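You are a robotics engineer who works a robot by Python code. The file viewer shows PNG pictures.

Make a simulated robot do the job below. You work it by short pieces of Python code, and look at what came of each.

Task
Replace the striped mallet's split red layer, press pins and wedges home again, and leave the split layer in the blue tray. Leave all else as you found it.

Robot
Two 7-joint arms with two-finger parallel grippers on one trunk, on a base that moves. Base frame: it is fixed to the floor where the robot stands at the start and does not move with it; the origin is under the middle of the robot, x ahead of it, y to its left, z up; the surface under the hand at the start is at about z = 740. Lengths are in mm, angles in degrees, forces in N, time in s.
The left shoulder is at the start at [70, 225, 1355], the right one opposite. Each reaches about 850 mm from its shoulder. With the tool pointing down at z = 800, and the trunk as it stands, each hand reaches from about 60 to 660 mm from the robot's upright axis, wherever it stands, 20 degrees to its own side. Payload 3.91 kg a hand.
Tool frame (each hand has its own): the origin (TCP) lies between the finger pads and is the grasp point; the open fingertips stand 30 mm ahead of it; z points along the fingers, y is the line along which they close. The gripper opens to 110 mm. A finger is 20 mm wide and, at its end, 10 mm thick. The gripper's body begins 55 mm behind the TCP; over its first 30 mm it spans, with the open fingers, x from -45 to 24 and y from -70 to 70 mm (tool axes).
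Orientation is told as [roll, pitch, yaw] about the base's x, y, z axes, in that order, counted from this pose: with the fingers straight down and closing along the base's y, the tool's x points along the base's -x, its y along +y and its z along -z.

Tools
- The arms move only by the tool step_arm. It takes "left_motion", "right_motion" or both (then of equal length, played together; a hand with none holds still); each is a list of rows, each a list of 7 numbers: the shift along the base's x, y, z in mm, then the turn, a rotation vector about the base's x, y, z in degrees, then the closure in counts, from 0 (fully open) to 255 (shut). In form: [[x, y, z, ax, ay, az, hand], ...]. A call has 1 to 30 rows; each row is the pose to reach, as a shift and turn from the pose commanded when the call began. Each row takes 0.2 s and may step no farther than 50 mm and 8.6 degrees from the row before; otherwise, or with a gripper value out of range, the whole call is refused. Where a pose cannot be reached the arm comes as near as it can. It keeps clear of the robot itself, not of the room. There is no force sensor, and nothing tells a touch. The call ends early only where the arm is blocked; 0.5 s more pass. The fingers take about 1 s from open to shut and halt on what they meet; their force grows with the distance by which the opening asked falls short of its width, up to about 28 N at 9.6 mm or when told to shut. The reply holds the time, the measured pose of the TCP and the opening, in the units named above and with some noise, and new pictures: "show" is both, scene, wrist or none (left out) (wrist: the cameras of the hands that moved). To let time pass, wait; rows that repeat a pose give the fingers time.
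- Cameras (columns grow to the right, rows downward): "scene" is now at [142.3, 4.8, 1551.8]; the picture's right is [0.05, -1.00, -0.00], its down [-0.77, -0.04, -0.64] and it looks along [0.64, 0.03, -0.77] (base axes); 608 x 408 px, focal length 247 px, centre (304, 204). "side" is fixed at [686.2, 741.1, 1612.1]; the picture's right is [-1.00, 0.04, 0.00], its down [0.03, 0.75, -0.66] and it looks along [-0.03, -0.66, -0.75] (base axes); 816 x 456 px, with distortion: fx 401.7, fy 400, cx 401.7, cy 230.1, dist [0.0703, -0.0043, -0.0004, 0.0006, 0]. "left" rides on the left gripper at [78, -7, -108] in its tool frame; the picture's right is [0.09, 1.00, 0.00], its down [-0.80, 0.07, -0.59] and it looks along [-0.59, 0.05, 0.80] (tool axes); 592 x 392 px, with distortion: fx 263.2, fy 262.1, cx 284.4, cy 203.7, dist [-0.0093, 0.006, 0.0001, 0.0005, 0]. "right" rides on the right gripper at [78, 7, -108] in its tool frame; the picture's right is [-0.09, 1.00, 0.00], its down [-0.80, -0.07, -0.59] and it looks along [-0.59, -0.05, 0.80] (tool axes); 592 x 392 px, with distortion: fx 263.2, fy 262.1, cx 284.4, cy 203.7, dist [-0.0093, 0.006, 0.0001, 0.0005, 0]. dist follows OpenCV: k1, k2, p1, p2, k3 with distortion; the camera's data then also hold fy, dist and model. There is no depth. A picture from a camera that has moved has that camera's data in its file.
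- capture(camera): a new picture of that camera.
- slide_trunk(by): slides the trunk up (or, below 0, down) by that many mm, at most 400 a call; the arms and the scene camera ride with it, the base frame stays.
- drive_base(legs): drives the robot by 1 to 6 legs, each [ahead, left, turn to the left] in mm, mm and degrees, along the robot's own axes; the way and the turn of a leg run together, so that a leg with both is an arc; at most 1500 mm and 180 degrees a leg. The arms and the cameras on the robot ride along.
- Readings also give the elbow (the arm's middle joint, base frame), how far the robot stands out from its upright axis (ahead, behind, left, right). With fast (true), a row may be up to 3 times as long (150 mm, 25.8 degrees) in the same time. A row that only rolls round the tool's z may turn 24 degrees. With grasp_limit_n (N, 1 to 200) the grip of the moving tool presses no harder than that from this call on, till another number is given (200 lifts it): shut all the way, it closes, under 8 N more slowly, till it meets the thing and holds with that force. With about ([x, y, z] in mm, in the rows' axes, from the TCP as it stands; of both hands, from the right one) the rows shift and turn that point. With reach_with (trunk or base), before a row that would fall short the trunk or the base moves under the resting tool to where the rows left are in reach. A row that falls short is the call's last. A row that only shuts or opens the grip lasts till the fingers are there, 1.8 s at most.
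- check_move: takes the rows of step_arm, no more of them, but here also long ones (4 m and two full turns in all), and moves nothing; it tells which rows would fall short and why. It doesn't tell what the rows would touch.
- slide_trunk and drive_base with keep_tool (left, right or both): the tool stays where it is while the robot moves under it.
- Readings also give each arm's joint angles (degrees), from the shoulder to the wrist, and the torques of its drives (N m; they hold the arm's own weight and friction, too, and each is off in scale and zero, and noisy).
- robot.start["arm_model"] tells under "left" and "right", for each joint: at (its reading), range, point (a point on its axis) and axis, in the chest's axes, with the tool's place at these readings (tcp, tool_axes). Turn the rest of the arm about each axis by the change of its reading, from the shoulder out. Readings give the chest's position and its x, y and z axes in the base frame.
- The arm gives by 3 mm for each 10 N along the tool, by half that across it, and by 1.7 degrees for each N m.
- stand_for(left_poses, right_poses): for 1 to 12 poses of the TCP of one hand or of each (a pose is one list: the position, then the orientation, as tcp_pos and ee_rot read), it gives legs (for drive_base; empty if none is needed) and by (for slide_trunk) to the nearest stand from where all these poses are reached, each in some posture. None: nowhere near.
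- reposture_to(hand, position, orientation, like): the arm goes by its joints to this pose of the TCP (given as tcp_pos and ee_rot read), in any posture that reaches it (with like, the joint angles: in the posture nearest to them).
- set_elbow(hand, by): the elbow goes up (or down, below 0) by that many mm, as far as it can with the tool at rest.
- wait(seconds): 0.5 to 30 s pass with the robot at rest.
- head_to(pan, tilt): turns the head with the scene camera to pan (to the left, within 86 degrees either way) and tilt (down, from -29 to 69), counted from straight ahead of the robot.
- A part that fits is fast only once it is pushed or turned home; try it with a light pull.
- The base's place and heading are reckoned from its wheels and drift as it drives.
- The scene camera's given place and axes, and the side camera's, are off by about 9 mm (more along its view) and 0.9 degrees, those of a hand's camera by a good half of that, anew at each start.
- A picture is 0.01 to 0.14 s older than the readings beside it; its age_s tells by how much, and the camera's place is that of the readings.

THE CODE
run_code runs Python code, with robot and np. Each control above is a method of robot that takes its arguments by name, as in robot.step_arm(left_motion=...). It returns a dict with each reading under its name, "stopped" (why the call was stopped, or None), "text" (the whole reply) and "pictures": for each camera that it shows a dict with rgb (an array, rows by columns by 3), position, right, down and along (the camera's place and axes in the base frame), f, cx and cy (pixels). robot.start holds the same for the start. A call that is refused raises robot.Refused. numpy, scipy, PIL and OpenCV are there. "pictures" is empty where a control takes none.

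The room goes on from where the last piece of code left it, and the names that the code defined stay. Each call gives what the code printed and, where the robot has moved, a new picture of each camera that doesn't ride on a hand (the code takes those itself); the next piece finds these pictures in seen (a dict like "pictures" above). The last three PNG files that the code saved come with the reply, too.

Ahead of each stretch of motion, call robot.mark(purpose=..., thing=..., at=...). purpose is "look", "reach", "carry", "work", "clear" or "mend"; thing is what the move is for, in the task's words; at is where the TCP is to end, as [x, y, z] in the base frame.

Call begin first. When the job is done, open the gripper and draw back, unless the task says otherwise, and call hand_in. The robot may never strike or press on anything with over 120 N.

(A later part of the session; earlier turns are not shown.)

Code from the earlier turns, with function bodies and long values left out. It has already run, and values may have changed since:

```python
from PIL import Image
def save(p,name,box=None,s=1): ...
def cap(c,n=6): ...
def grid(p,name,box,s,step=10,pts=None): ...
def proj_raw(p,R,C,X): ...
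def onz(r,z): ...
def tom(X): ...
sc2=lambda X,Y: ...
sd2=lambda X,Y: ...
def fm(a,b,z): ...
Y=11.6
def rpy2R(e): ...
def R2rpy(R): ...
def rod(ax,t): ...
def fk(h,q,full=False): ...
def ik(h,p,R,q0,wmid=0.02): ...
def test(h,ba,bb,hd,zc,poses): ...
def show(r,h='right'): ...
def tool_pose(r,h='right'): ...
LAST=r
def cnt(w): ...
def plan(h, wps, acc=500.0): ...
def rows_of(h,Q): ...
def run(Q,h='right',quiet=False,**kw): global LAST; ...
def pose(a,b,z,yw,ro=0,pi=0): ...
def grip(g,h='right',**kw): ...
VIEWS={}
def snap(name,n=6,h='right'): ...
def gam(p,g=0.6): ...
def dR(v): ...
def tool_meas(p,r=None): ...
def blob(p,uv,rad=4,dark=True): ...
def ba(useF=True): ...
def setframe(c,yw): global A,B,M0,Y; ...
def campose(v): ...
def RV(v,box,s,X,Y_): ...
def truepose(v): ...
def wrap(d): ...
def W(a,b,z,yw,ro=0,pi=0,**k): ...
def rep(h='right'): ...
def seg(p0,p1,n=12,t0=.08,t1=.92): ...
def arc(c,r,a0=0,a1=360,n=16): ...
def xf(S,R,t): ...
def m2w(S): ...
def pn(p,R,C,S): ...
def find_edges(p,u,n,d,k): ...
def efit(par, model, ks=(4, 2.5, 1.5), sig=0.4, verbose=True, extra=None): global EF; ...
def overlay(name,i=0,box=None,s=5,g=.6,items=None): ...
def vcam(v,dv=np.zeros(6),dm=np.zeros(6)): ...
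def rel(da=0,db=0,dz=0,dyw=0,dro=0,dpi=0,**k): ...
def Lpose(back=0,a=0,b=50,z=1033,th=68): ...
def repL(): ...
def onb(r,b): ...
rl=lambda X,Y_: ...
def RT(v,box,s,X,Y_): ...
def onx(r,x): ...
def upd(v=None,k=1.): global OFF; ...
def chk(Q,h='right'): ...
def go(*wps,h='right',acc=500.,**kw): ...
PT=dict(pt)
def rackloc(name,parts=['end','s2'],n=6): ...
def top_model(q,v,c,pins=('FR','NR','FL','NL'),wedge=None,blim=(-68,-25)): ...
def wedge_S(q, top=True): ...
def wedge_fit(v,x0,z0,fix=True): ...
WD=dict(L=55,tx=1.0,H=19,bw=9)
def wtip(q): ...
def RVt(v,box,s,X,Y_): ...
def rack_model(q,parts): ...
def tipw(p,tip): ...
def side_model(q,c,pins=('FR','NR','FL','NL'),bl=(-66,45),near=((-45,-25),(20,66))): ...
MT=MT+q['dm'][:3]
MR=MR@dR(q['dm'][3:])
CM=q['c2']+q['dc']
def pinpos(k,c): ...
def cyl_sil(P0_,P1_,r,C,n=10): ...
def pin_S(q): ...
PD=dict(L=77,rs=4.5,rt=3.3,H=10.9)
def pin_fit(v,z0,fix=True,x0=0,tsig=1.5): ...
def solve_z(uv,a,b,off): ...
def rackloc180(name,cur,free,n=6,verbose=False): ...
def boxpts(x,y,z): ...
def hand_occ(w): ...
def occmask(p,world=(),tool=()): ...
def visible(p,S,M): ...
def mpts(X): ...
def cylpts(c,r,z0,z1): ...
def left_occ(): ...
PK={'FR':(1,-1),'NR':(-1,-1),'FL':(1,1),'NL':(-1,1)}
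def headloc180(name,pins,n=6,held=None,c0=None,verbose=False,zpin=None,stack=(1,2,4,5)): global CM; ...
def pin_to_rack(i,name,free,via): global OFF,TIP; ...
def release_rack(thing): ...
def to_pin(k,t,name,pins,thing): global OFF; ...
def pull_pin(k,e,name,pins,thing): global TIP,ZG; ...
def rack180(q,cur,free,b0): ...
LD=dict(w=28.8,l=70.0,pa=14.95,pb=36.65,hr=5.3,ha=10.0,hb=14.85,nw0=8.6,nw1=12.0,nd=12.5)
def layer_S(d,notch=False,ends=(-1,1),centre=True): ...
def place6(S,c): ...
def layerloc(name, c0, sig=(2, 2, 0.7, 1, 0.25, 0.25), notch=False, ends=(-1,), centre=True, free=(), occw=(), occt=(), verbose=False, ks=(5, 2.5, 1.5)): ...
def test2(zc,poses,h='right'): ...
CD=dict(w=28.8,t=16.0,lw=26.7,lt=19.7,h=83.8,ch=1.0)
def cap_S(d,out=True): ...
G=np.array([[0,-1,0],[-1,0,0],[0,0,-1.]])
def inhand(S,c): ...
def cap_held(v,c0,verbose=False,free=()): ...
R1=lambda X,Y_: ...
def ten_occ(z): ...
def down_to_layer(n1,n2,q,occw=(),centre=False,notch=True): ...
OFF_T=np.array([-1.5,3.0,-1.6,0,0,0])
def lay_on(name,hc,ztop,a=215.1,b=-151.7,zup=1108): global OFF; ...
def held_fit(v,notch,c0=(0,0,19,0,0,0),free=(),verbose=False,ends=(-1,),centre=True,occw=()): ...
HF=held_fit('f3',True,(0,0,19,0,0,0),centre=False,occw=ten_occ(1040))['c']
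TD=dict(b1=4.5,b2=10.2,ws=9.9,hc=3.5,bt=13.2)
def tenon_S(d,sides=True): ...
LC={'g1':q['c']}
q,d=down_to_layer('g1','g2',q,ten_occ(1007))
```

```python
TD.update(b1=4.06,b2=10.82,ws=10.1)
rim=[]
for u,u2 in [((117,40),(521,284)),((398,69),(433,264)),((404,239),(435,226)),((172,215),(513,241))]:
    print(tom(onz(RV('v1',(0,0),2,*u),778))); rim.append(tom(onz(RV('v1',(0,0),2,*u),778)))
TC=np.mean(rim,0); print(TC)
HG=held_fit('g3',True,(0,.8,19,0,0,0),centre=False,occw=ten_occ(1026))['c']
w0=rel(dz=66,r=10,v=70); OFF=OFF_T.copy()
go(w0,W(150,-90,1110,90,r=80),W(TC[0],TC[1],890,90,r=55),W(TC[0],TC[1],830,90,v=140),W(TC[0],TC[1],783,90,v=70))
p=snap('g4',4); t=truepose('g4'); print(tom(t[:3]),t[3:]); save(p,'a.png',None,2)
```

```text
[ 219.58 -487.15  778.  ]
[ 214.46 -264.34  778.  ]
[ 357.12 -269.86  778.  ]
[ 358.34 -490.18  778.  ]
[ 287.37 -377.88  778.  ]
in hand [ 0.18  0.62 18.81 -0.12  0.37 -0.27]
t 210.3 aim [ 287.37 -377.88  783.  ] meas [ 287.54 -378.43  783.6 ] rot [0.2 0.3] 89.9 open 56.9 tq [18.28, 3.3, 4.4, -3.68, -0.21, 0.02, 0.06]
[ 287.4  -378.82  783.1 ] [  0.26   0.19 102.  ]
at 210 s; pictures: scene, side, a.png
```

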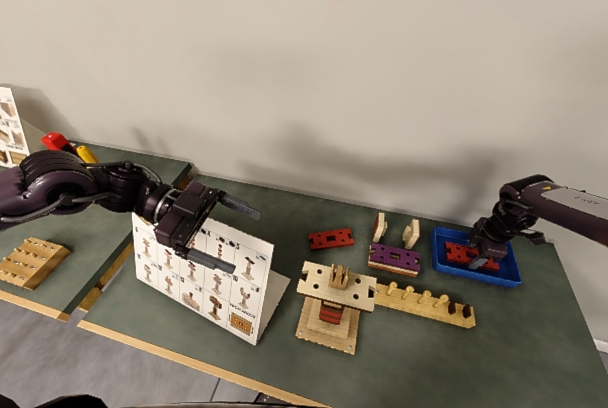

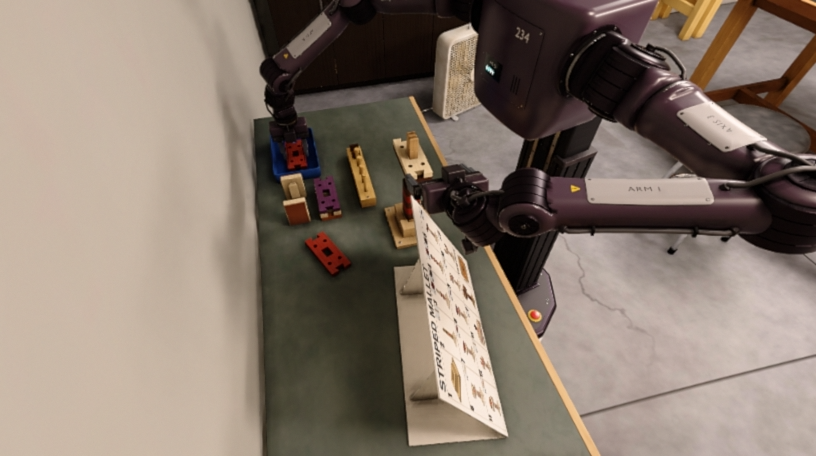

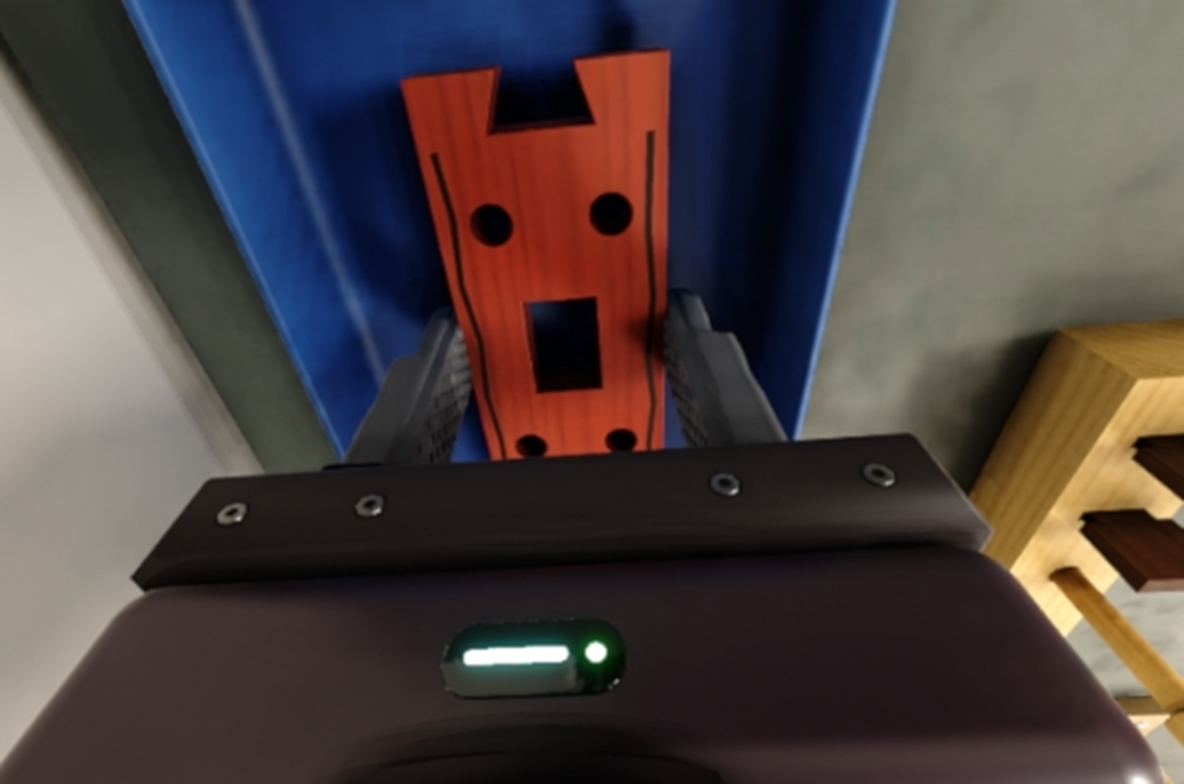

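```python
go(rel(dz=-10,v=18))
p=snap('g5',3); print(tom(truepose('g5')[:3]))
```

```text
t 211.5 aim [ 287.37 -377.88  773.  ] meas [ 288.84 -376.67  774.7 ] rot [-0.2  0.1] 90.0 open 56.9 tq [15.58, 3.68, 3.33, -2.98, -0.25, -0.06, 0.13]
[ 288.65 -377.    774.21]
at 212 s; pictures: scene, side
```

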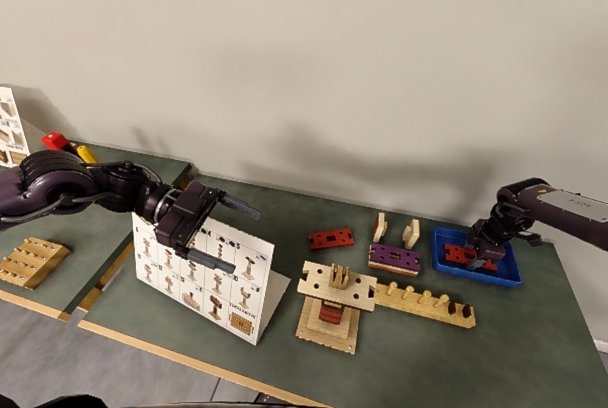

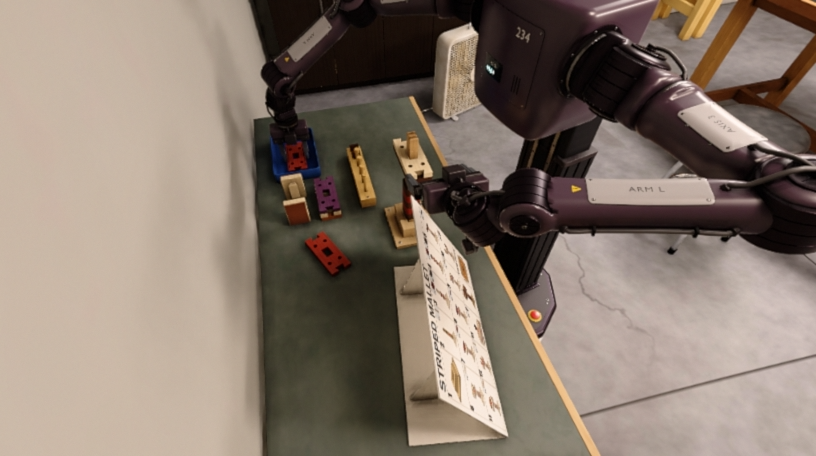

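```python
robot.mark(purpose='clear',thing='split red layer',at=list(fm(287,-378,860)))
grip(cnt(74),quiet=True)
rc=np.mean([tom(PT[k]) for k in('r1','r2','r3','r4')],0); dv=tom(PT['r3'])+tom(PT['r4'])-tom(PT['r1'])-tom(PT['r2']); ry=np.degrees(np.arctan2(-dv[0],dv[1])); print(rc,ry)
robot.mark(purpose='reach',thing='new red layer',at=list(fm(rc[0],rc[1],771)))
go(rel(dz=125,r=45,v=150),W(rc[0],rc[1],895,90+ry,r=50,g=cnt(80)),W(rc[0],rc[1],820,90+ry,v=130),W(rc[0],rc[1],792,90+ry,v=55))
p=snap('n1',8); print(LAST['right_joint angles'],tom(np.array(LAST['right_elbow'])))
q=layerloc('n1',[rc[0],rc[1],752,ry],notch=True,verbose=True,ks=(7,3,1.5)); overlay('a.png',0,(170,0,380,240),5)
```

```text
[246.59  44.28 748.65] 23.353728709729754
t 217.5 aim [246.59  44.28 792.  ] meas [247.91  45.9  792.6 ] rot [-0.2  0. ] 113.2 open 79.3 tq [21.01, 0.45, 4.58, -2.65, -0.02, 0.01, 0.01]
[79.5, 0.9, -117.2, 45.7, -62.3, 10.5, 38.5] [  72.84 -152.92 1182.8 ]
  c [245.33  44.59 752.36  23.37  -0.02  -0.15] +- [0.04 0.06 0.14 0.05 0.16 0.2 ]
  n [(149, 149)] med px [0.13]
layer [245.33  44.59 752.36  23.37  -0.02  -0.15] tool [247.68  44.45 792.46] [ -0.12  -0.07 113.26]
a.png (170, 0, 380, 240) 5
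at 218 s; pictures: scene, side, a.png
```

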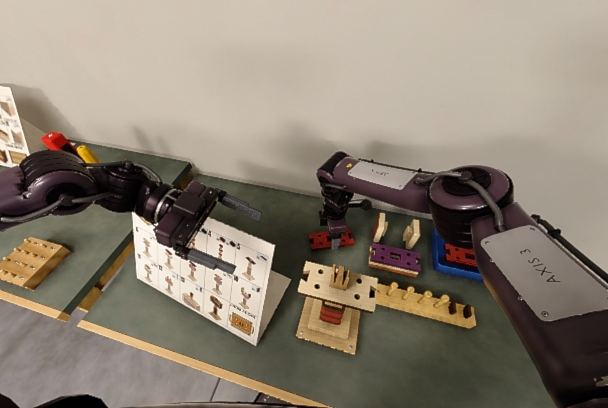

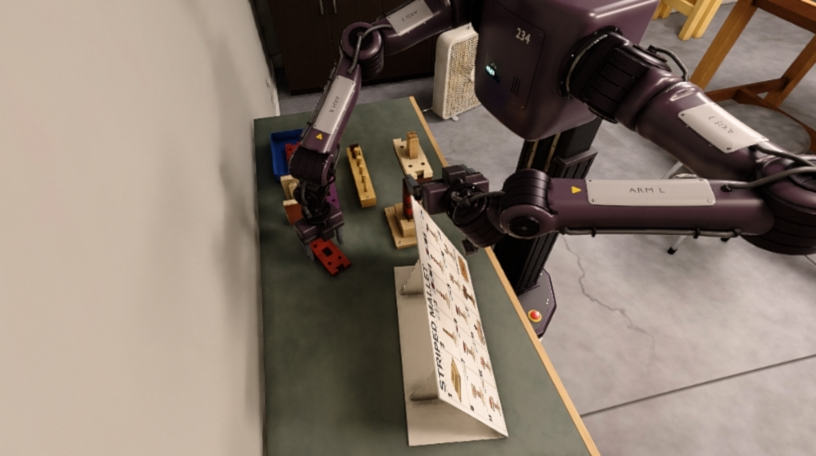

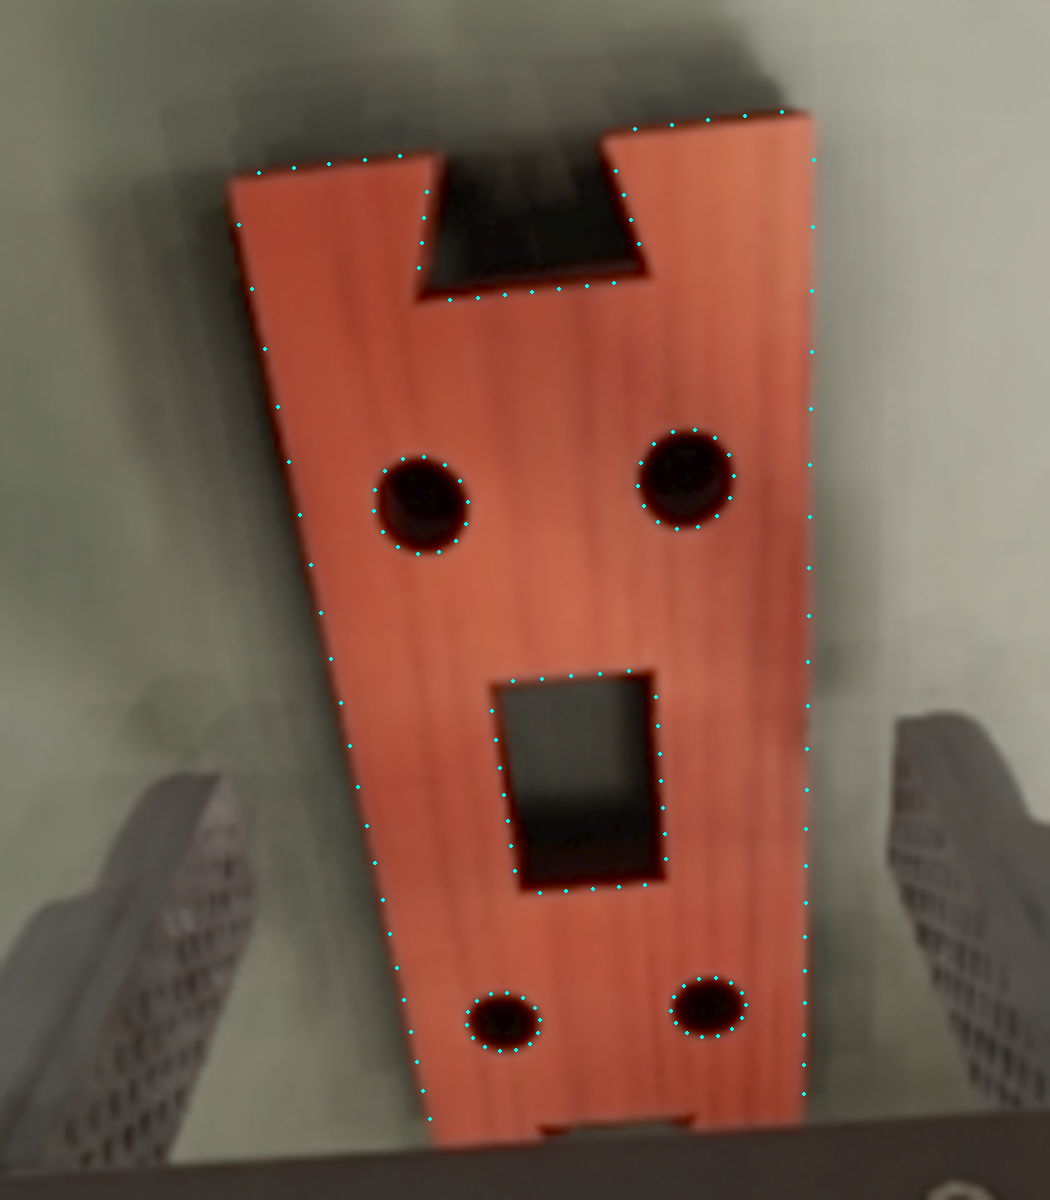

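```python
q,d=down_to_layer('n1','n2',q,centre=True)
assert 17.0<d[2]<21.5
robot.mark(purpose='carry',thing='new red layer (onto the tenon)',at=list(fm(0,0,1027)))
grip(255); snap('n3',6); HN=held_fit('n3',True,(0,0,d[2],0,0,0))['c']
OFF_M=np.r_[np.mean([wrap(truepose(v)-VIEWS[v]['cmd'])[:3] for v in('o1','e1','f1','g1','o2','e2','f2','g2')],0),0,0,0]; print(OFF_M)
TEN=np.array([-.1,-.4,1051.4,.15])
def to_tenon(hc,zup=70,via=(140,5,1105)):
    global OFF
    w0=rel(dz=zup,r=30,v=130); OFF=OFF_M.copy()
    a,b=TEN[0]-hc[0],TEN[1]-hc[1]; z=TEN[2]+14+hc[2]; yw=90+TEN[3]-hc[3]
    go(w0,W(*via,yw,r=80),W(a,b,z+38,yw,r=20),W(a,b,z+6,yw,v=40))
to_tenon(HN)
p=snap('n4',10); HN=held_fit('n4',True,HN)['c']; print(tom(truepose('n4')[:3]),truepose('n4')[3:])
grid(gam(p,.6),'a.png',(240,130,320,210),12)
pl=snap('n4L',8,'left'); grid(gam(pl,.8),'b.png',(230,10,340,170),7)
```

```text
t 218.5 aim [244.7   44.39 770.8 ] meas [244.9   45.22 769.5 ] rot [-0.1  0.1] 113.4 open 79.3 tq [20.82, -0.53, 3.89, -2.34, -0.07, -0.03, 0.07]
layer [244.04  45.1  750.76  23.42  -0.    -0.19] tool [244.1   45.09 769.37] [ -0.07  -0.03 113.3 ]
tool-layer [ 0.05 -0.01 18.62]
t 219.9 aim [244.7   44.39 770.8 ] meas [244.84  45.43 769.5 ] rot [ 0.1 -0.1] 113.4 open 57.3 tq [20.23, -0.21, 4.07, -2.68, -0.05, 0.01, 0.07]
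in hand [ 0.06  0.03 18.74  0.05  0.02 -0.24]
[-1.33  3.88 -2.27  0.    0.    0.  ]
t 223.7 aim [  -0.16   -0.43 1090.14] meas [  -0.87   -1.09 1091.6 ] rot [-0.1  0.4] 90.4 open 57.3 tq [11.97, 1.97, 5.06, -5.77, -0.1, 0.01, 0.04]
in hand [ 0.05  0.11 18.87  0.07  0.28 -0.28]
[  -1.35   -0.74 1090.63] [ -0.03   0.32 102.49]
at 224 s; pictures: scene, side, a.png, b.png
```

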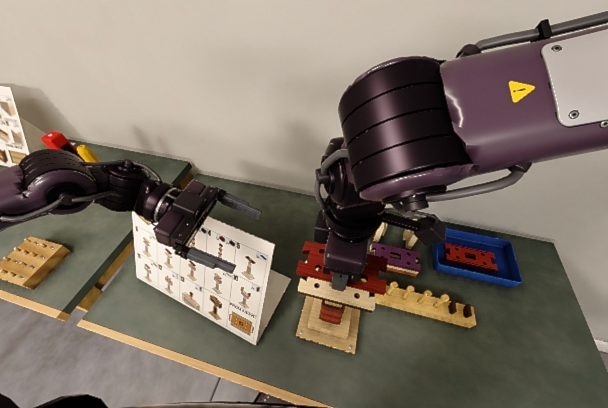

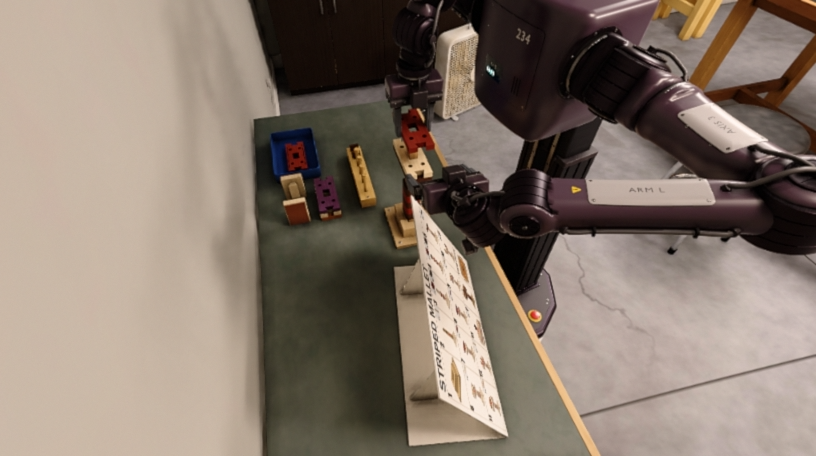

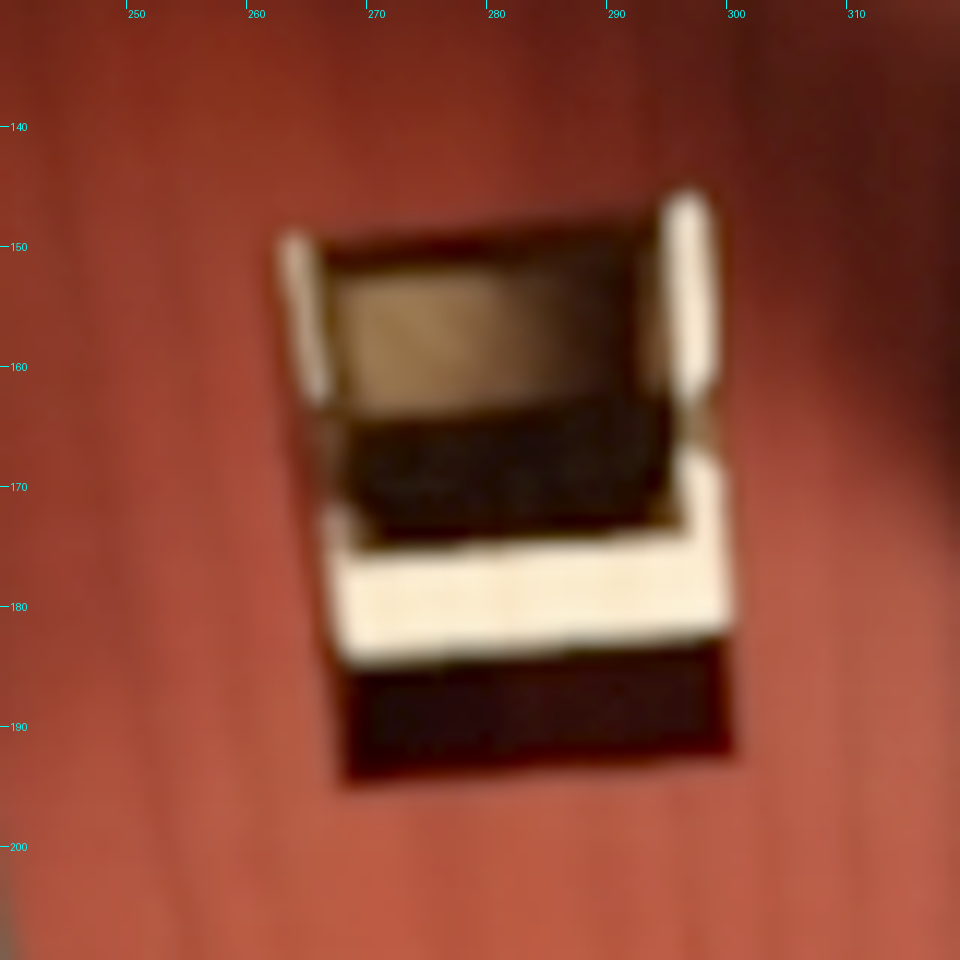

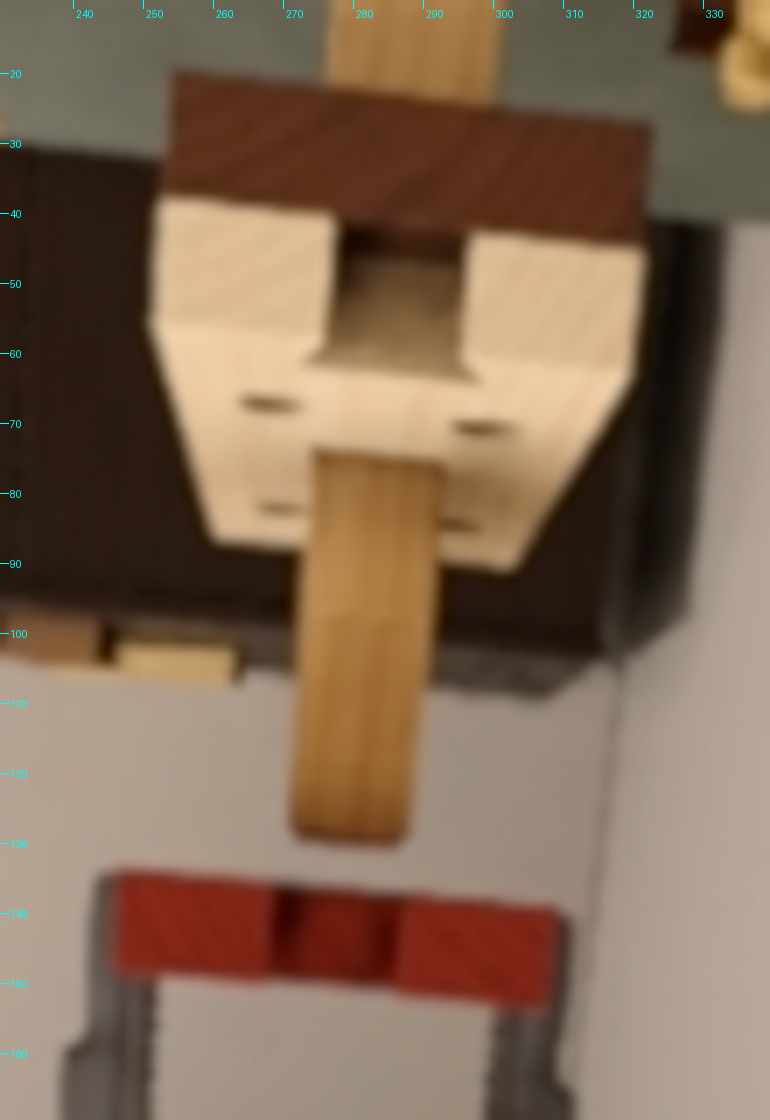

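```python
def tenon_S(d,bs,sides):
    ws,hc=d['ws'],d['hc']
    S=[seg((-6,b,0),(6,b,0),7) for b in bs]+[seg((s_*ws,b0,-hc),(s_*ws,b1_,-hc),4,.1,.9) for s_ in(1,-1) for b0,b1_ in sides]
    return np.vstack(S)
for v,k in (('f1',2),('g1',3)):
    c=LC[v].copy(); c[2]+=k*14.0+1.7; c[4:]=0
    qq=efit(dict(d=([0,0,0.],[.3,.3,.7]),bt=(13.2,1)),lambda q_:[(*vcam(v),m2w(place6(tenon_S(TD,[-10.82,-4.06,4.06,10.82,q_['bt']],[(-4,4)]),c+np.r_[q_['d'],0,0,0])))],ks=(2,1.5,1.2))
TD['bt']=qq['bt']
def ten_err(name,hc,verbose=False):
    c=np.r_[TEN,0,0]
    qq=efit(dict(d=([0,0,0.],[1.5,1.5,.45])),lambda q_:[(*vcam(name),m2w(place6(tenon_S(TD,[-4.06,4.06,TD['bt']],[(-3.5,3.5)]),c+np.r_[q_['d'],0,0,0])))],ks=(3,2,1.5),verbose=verbose)
    T,Rt=VIEWS[name]['tm']; hole=tom(T+Rt@inhand(np.array([[0,0,-14.,1,0,0]]),hc)[0,:3]); ten=TEN[:3]+qq['d']
    yw=R2rpy(Rt)[2]-Y-90+hc[3]
    print('tenon',ten,'hole',hole,'err',hole-ten,'layer yaw',round(yw,2),'tilt',R2rpy(Rt)[:2]); return hole-ten,yw
e,yw=ten_err('n4',HN,True); overlay('a.png',0,(240,130,320,210),10)
```

```text
d [0.   0.13 0.23] +- [0.09 0.21 0.34]
  bt 13.24 +- 0.13
  n [(42, 43)] med px [0.07]
  d [-0.14  0.04  0.33] +- [0.09 0.21 0.31]
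  bt 13.0 +- 0.12
  n [(42, 43)] med px [0.12]
  d [ 0.2   0.38 -0.17] +- [0.14 0.24 0.43]
  n [(28, 29)] med px [0.24]
tenon [   0.1    -0.02 1051.23] hole [  -1.21   -0.75 1057.77] err [-1.31 -0.73  6.54] layer yaw 0.45 tilt [-0.03  0.32]
a.png (240, 130, 320, 210) 10
at 224 s; pictures: a.png
```

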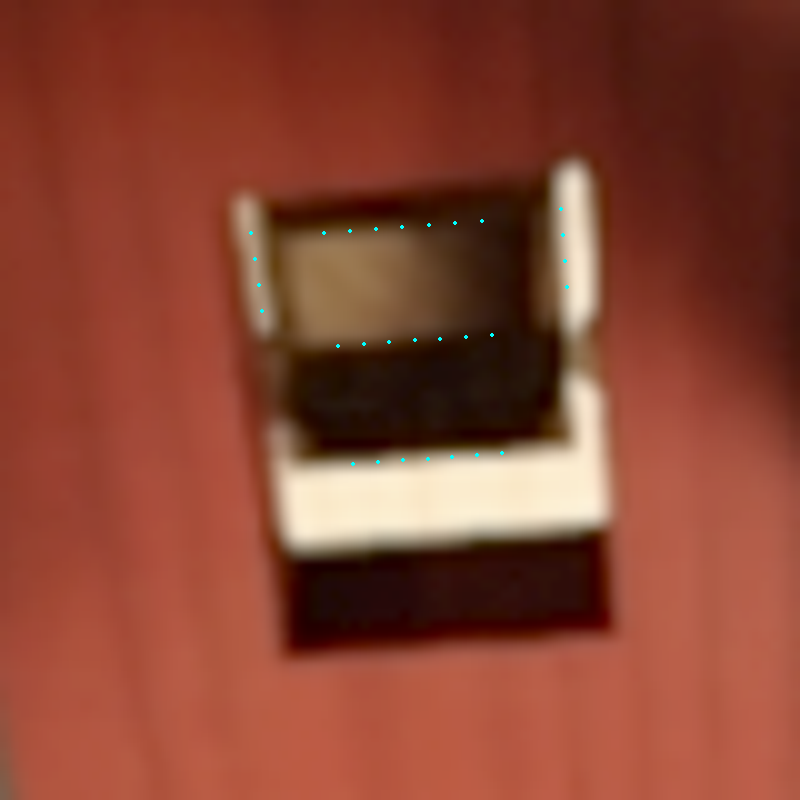

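```python
def seat_layer(name,hc,e,yw,notch=True):
    for it in range(3):
        if np.hypot(*e[:2])<.8: break
        go(rel(da=-e[0]*.75,db=-e[1]*.75,dz=min(0,max(-4,2.5-e[2])),dyw=(TEN[3]-yw) if abs(TEN[3]-yw)>.25 else 0,v=15))
        snap(name+'abc'[it],8); e,yw=ten_err(name+'abc'[it],hc)
    if np.hypot(*e[:2])>1.1: return False
    go(rel(da=-e[0]*.6,db=-e[1]*.6,dz=-(e[2]-.5),v=15),rel(da=-e[0]*.6,db=-e[1]*.6,dz=-(e[2]+9),v=15))
    p=snap(name+'i',6); t=truepose(name+'i'); h2=held_fit(name+'i',notch,hc,centre=False,ends=(-1,))['c']
    print('underside z',t[2]-h2[2]-14); grid(gam(p,.6),'a.png',(240,130,320,210),8)
    grid(gam(cap('left',6),.8),'b.png',(230,10,340,170),6)
    return t[2]-h2[2]-14<TEN[2]-7
print(seat_layer('n5',HN,e,yw))
```

```text
t 224.7 aim [   0.83    0.12 1086.14] meas [   0.79   -0.53 1087.  ] rot [-0.2  0.5] 90.0 open 57.3 tq [12.01, 1.86, 5.41, -4.87, 0.0, 0.02, 0.04]
tenon [   0.45   -0.09 1051.33] hole [   0.86   -0.41 1054.28] err [ 0.41 -0.32  2.96] layer yaw 0.02 tilt [-0.07  0.38]
t 226.1 aim [   0.58    0.31 1074.18] meas [  -0.21   -0.42 1072.9 ] rot [-0.1  0.6] 90.0 open 57.3 tq [12.13, 1.66, 5.53, -5.33, -0.01, -0.07, 0.1]
in hand [ 0.07  0.14 18.84  0.06  0.22 -0.18]
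underside z 1040.2226184645738
True
at 226 s; pictures: scene, side, a.png, b.png
```

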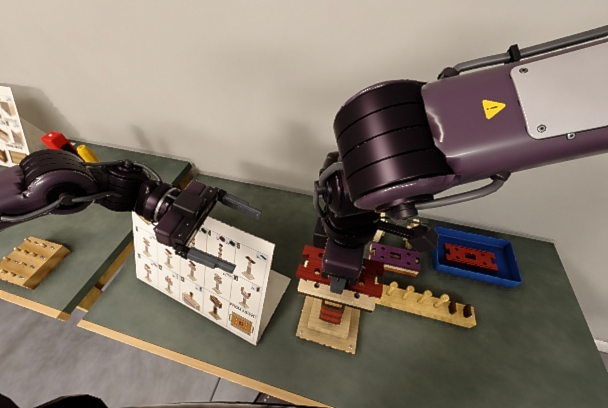

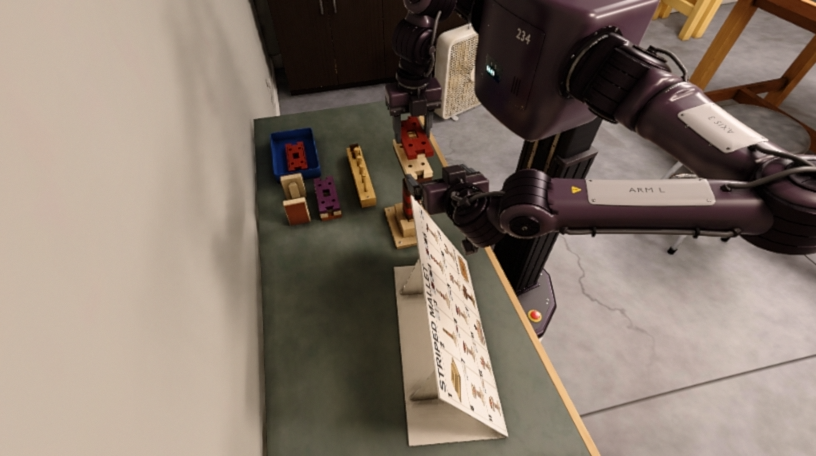

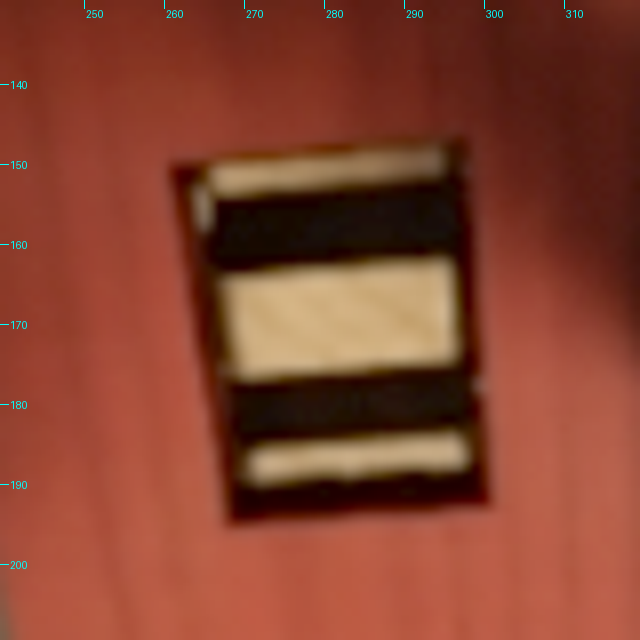

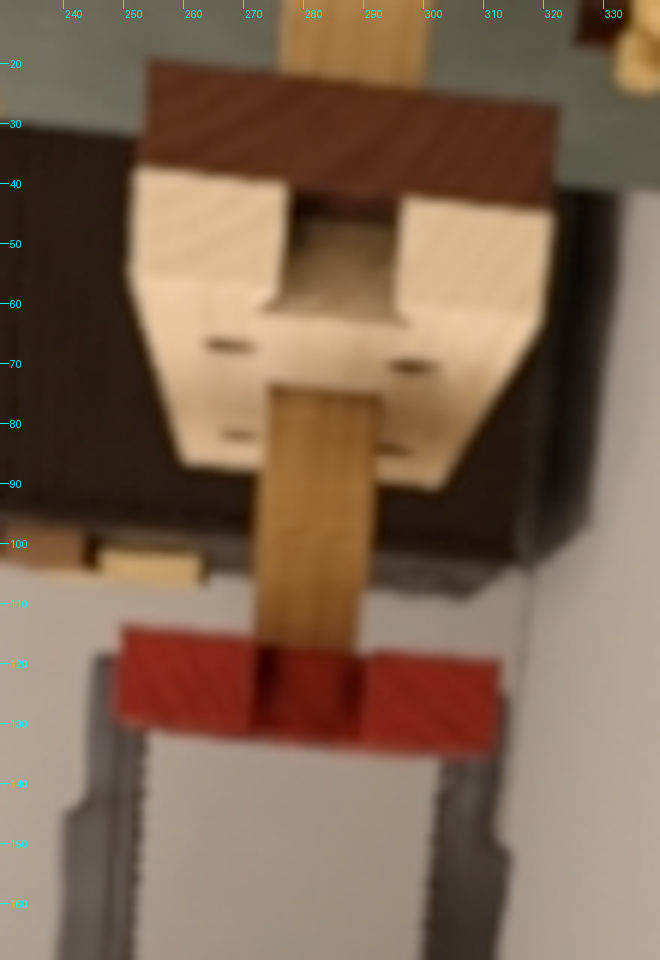

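```python
def lower_layer(name,hc,ztop,notch=True):
    t=truepose(name+'i'); dz=ztop-(t[2]-hc[2]-14)
    go(rel(dz=dz+5,dro=-t[3]*.7,dpi=-t[4]*.7,v=45) if dz<-9 else rel(dz=dz/2,dro=-t[3]*.7,dpi=-t[4]*.7,v=20),rel(dz=dz-1.5,dro=-t[3]*.7,dpi=-t[4]*.7,v=15))
    p=snap(name+'s',6); t=truepose(name+'s'); h2=held_fit(name+'s',notch,hc,centre=False,occw=ten_occ(ztop+14))['c']
    print('underside z',t[2]-h2[2]-14,'wanted',ztop,'yaw',t[5]-Y-90+h2[3])
    grid(gam(cap('left',6),.8),'b.png',(230,10,340,170),6)
lower_layer('n5',HN,993.6)
```

```text
t 228.2 aim [   0.58    0.31 1026.09] meas [   0.02   -0.77 1026.1 ] rot [-0.4  0. ] 89.9 open 57.3 tq [12.65, 2.26, 5.53, -3.91, -0.04, 0.1, 0.08]
in hand [ 0.13  0.04 18.77 -0.04  0.06 -0.1 ]
underside z 994.2934128686028 wanted 993.6 yaw -0.1872476705188154
at 228 s; pictures: scene, side, b.png
```

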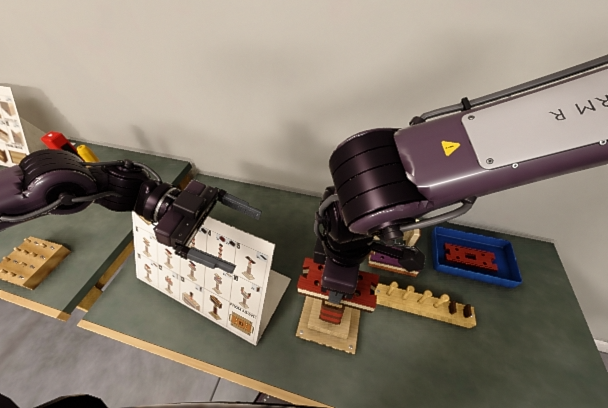

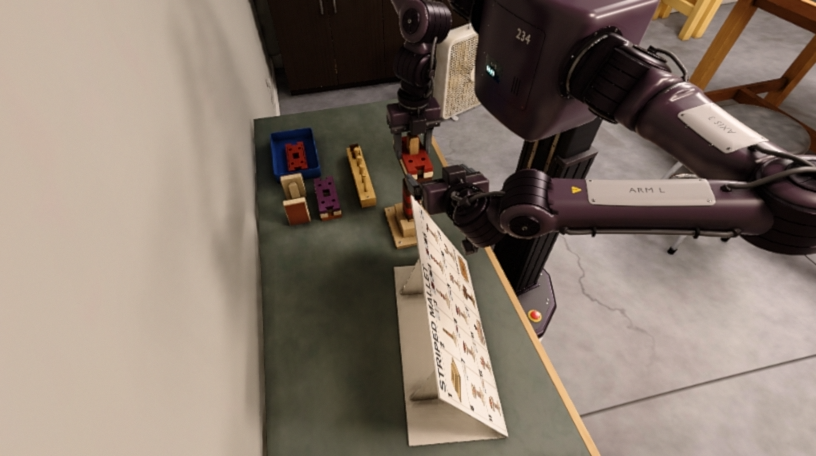

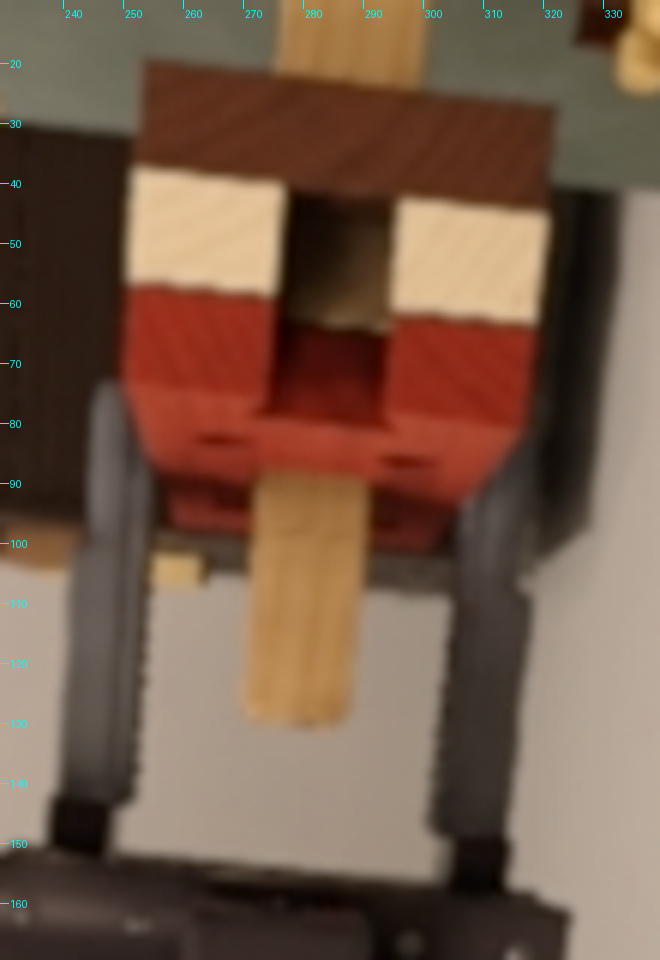

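```python
import inspect
print(CD,PD,WD,G,PK,CM)
print(list(VIEWS.keys()))
p=cap('right',4); save(gam(p,.7),'a.png') if False else Image.fromarray(gam(p,.7)['rgb']).resize((1184,784)).save('a.png')
Image.fromarray(cap('side',3)['rgb']).resize((1632,912)).save('b.png')
```

```text
{'w': 28.8, 't': 16.0, 'lw': 26.7, 'lt': 19.7, 'h': 83.8, 'ch': 1.0} {'L': 79.5, 'rs': 4.9, 'rt': 3.4, 'H': 10.9} {'L': np.float64(54.945671019492885), 'tx': np.float64(0.8749794511397437), 'H': np.float64(21.830576404849232), 'bw': np.float64(9.259090380729907)} [[ 0. -1.  0.]
 [-1.  0.  0.]
 [ 0.  0. -1.]] {'FR': (1, -1), 'NR': (-1, -1), 'FL': (1, 1), 'NL': (-1, 1)} [-1.25  2.2   1.11 -0.72]
['v1', 'v2', 'v0', 'v3', 'w1g', 'w1u', 'w1d', 'L1', 'L2', 'w1o', 'k1', 'k2', 'k3', 'k4', 'k5', 'k6', 'k7', 'w2a', 'w2g', 'w2o', 'k8', 'k9', 'k10', 'k11', 'p1a', 'p1g', 'p1u', 'p1o', 'r1a', 'r1b', 'r1c', 'r1d', 'r1e', 'p2a', 'p2g', 'p2o', 'r2a', 'r2d', 'p3a', 'p3g', 'p3o', 'r3a', 'r3b', 'r3d', 'p4a', 'p4g', 'p4o', 'r4a', 'r4b', 'r4d', 'o1', 'o2', 'o3', 'o4', 'o5', 'c1', 'c2', 'c3', 'c4', 'c5', 'c6', 'c7', 'd1', 'd2', 'd3', 'd4', 'd5', 'd6', 'd7', 'e1', 'e2', 'e3', 'e4a', 'e4b', 'e5', 'f1', 'f2', 'f3', 'f4a', 'f4b', 'f5', 'g1', 'g2', 'g3', 'g4', 'g5', 'n1', 'n2', 'n3', 'n4', 'n4L', 'n5a', 'n5i', 'n5s']
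at 228 s; pictures: a.png, b.png
```

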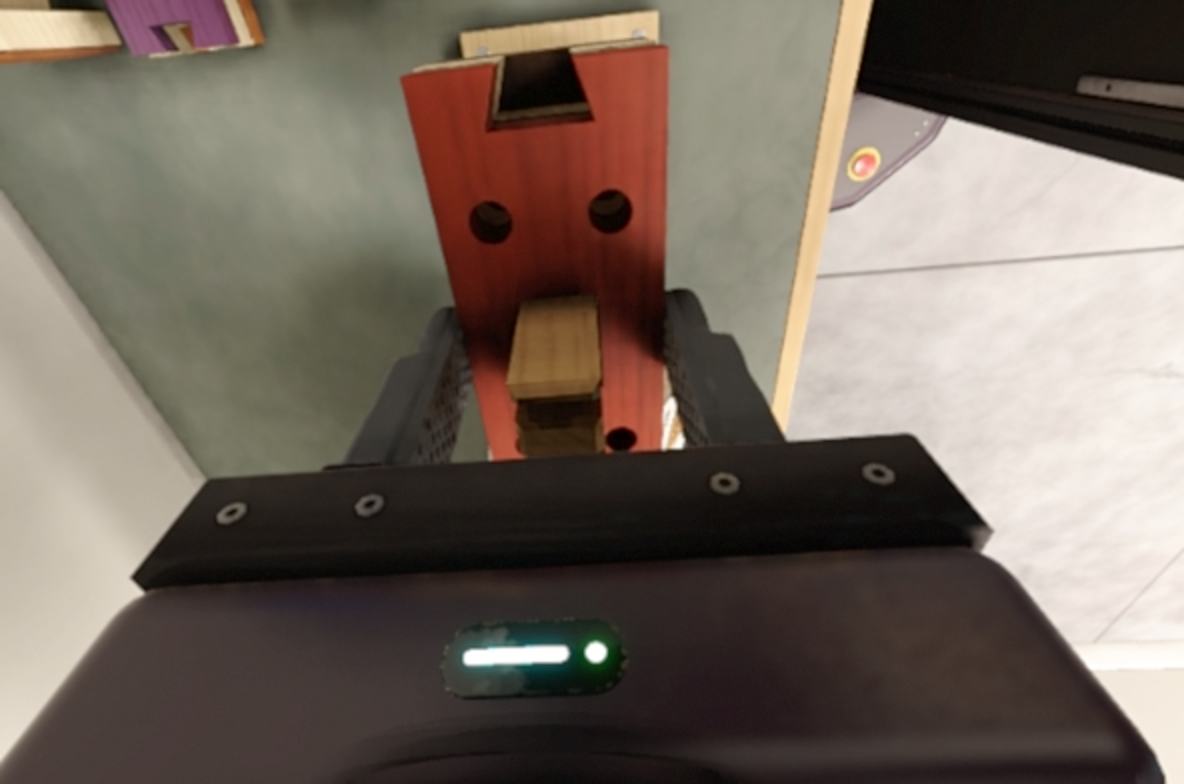

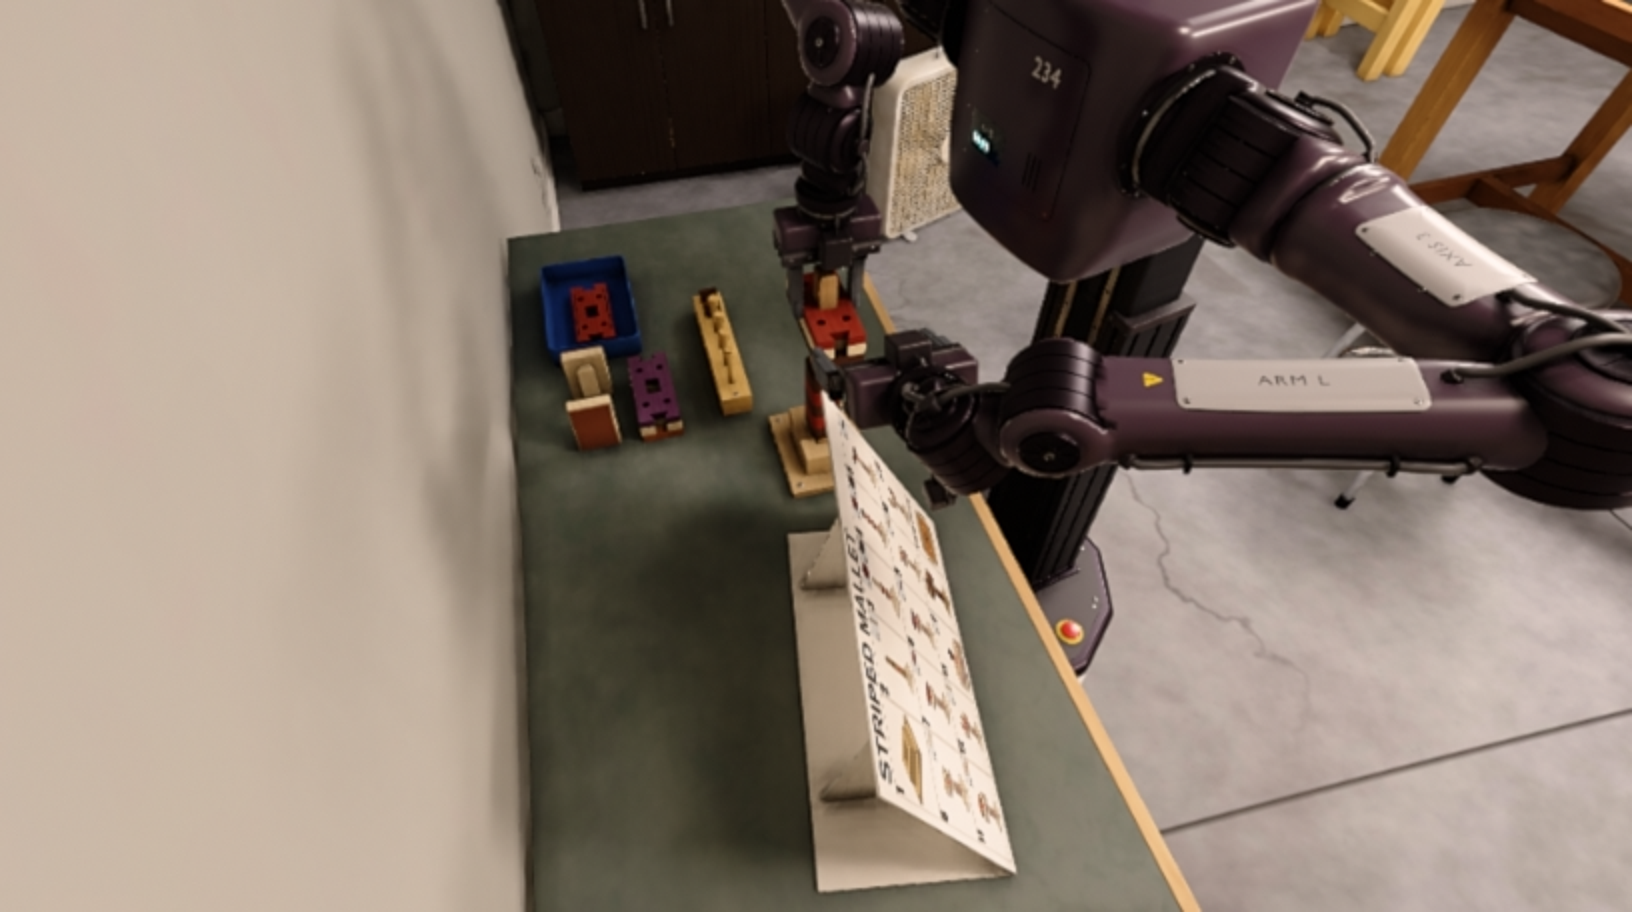

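```python
robot.mark(purpose='clear',thing='new red layer',at=list(fm(0,0,1105)))
grip(cnt(76))
p=snap('n6',6); q=layerloc('n6',[0,-.4,1007.6,.15],notch=True,centre=False,occw=ten_occ(1007.6))
overlay('a.png',0,None,4)
grid(gam(cap('left',6),.8),'b.png',(230,10,340,170),6)
```

```text
t 228.9 aim [   0.58    0.31 1026.09] meas [   0.53   -0.78 1025.9 ] rot [-0.3  0. ] 89.9 open 76.1 tq [12.34, 1.9, 5.27, -4.09, -0.02, -0.07, 0.0]
layer [   0.5    -0.06 1006.7    -0.15    0.08    0.05] tool [   0.19   -0.1  1025.83] [-0.22 -0.03 89.93]
a.png (187, 7, 349, 239) 4
at 229 s; pictures: scene, side, a.png, b.png
```

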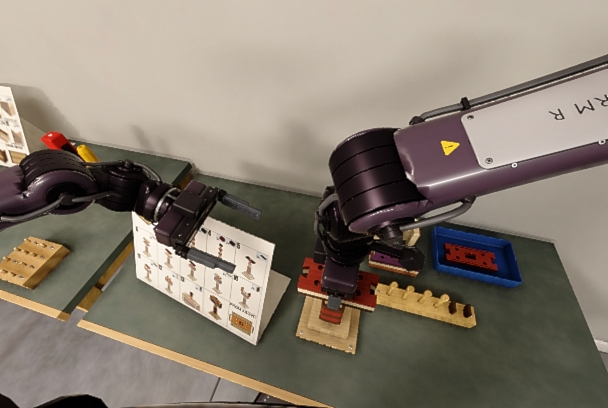

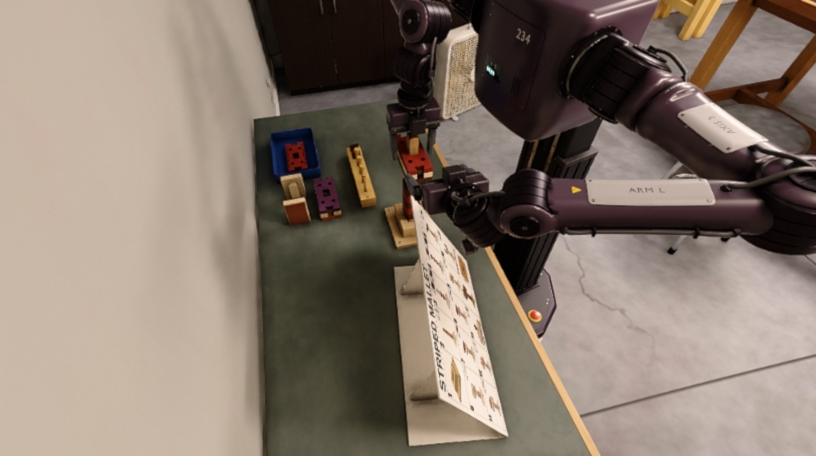

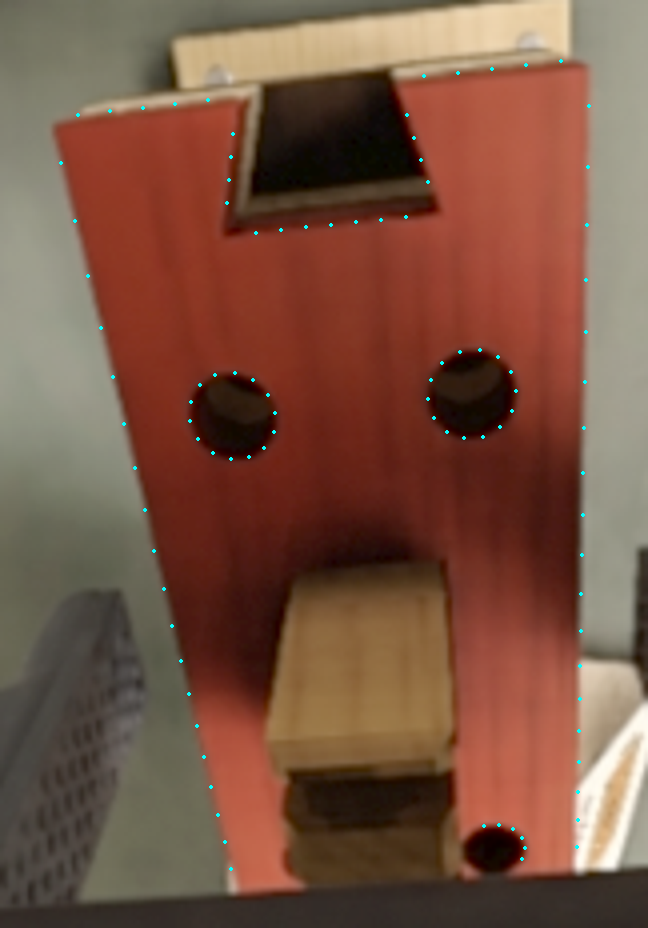

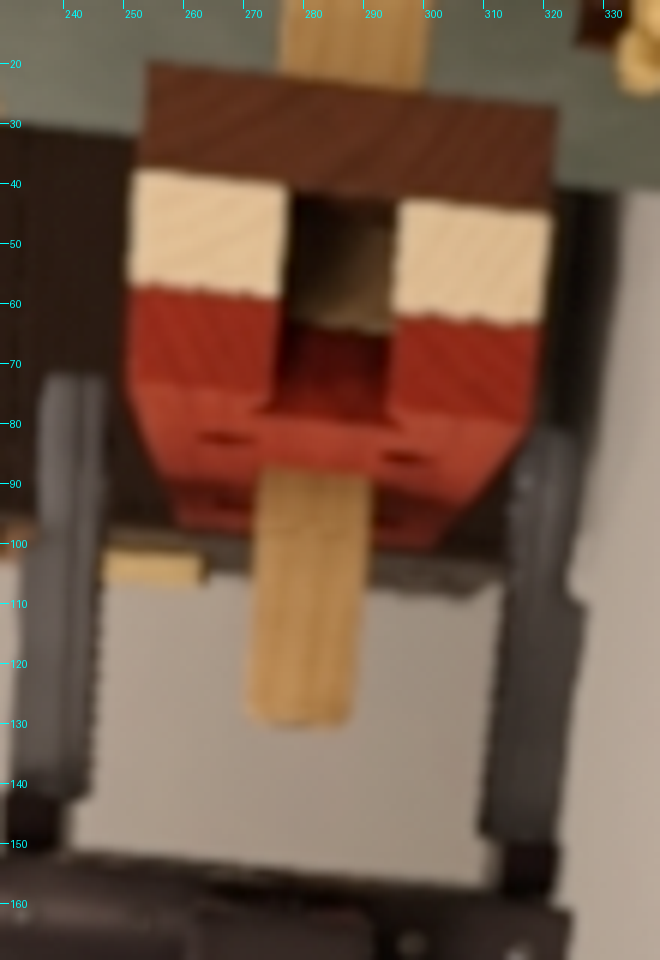

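```python
robot.mark(purpose='reach',thing='purple layer',at=list(fm(215.5,-152.5,799)))
w0=rel(dz=84,r=22,v=130); OFF=OFF_T.copy()
go(w0,W(135,-60,1108,90,r=70),W(215.5,-152.5,880,90,r=40),W(215.5,-152.5,818,90,v=100))
snap('h1',6); q=layerloc('h1',[215.5,-152.5,780,0],notch=True); overlay('a.png',0,None,4)
```

```text
t 233.4 aim [ 215.5 -152.5  818. ] meas [ 216.64 -151.94  816.8 ] rot [0.  0.1] 89.9 open 76.1 tq [17.24, 0.45, 6.54, -1.96, -0.11, 0.06, 0.01]
layer [ 216.65 -151.39  779.12   -0.17   -0.27   -0.16] tool [ 216.47 -152.1   816.1 ] [ 0.03  0.07 89.92]
a.png (196, 7, 344, 236) 4
at 233 s; pictures: scene, side, a.png
```

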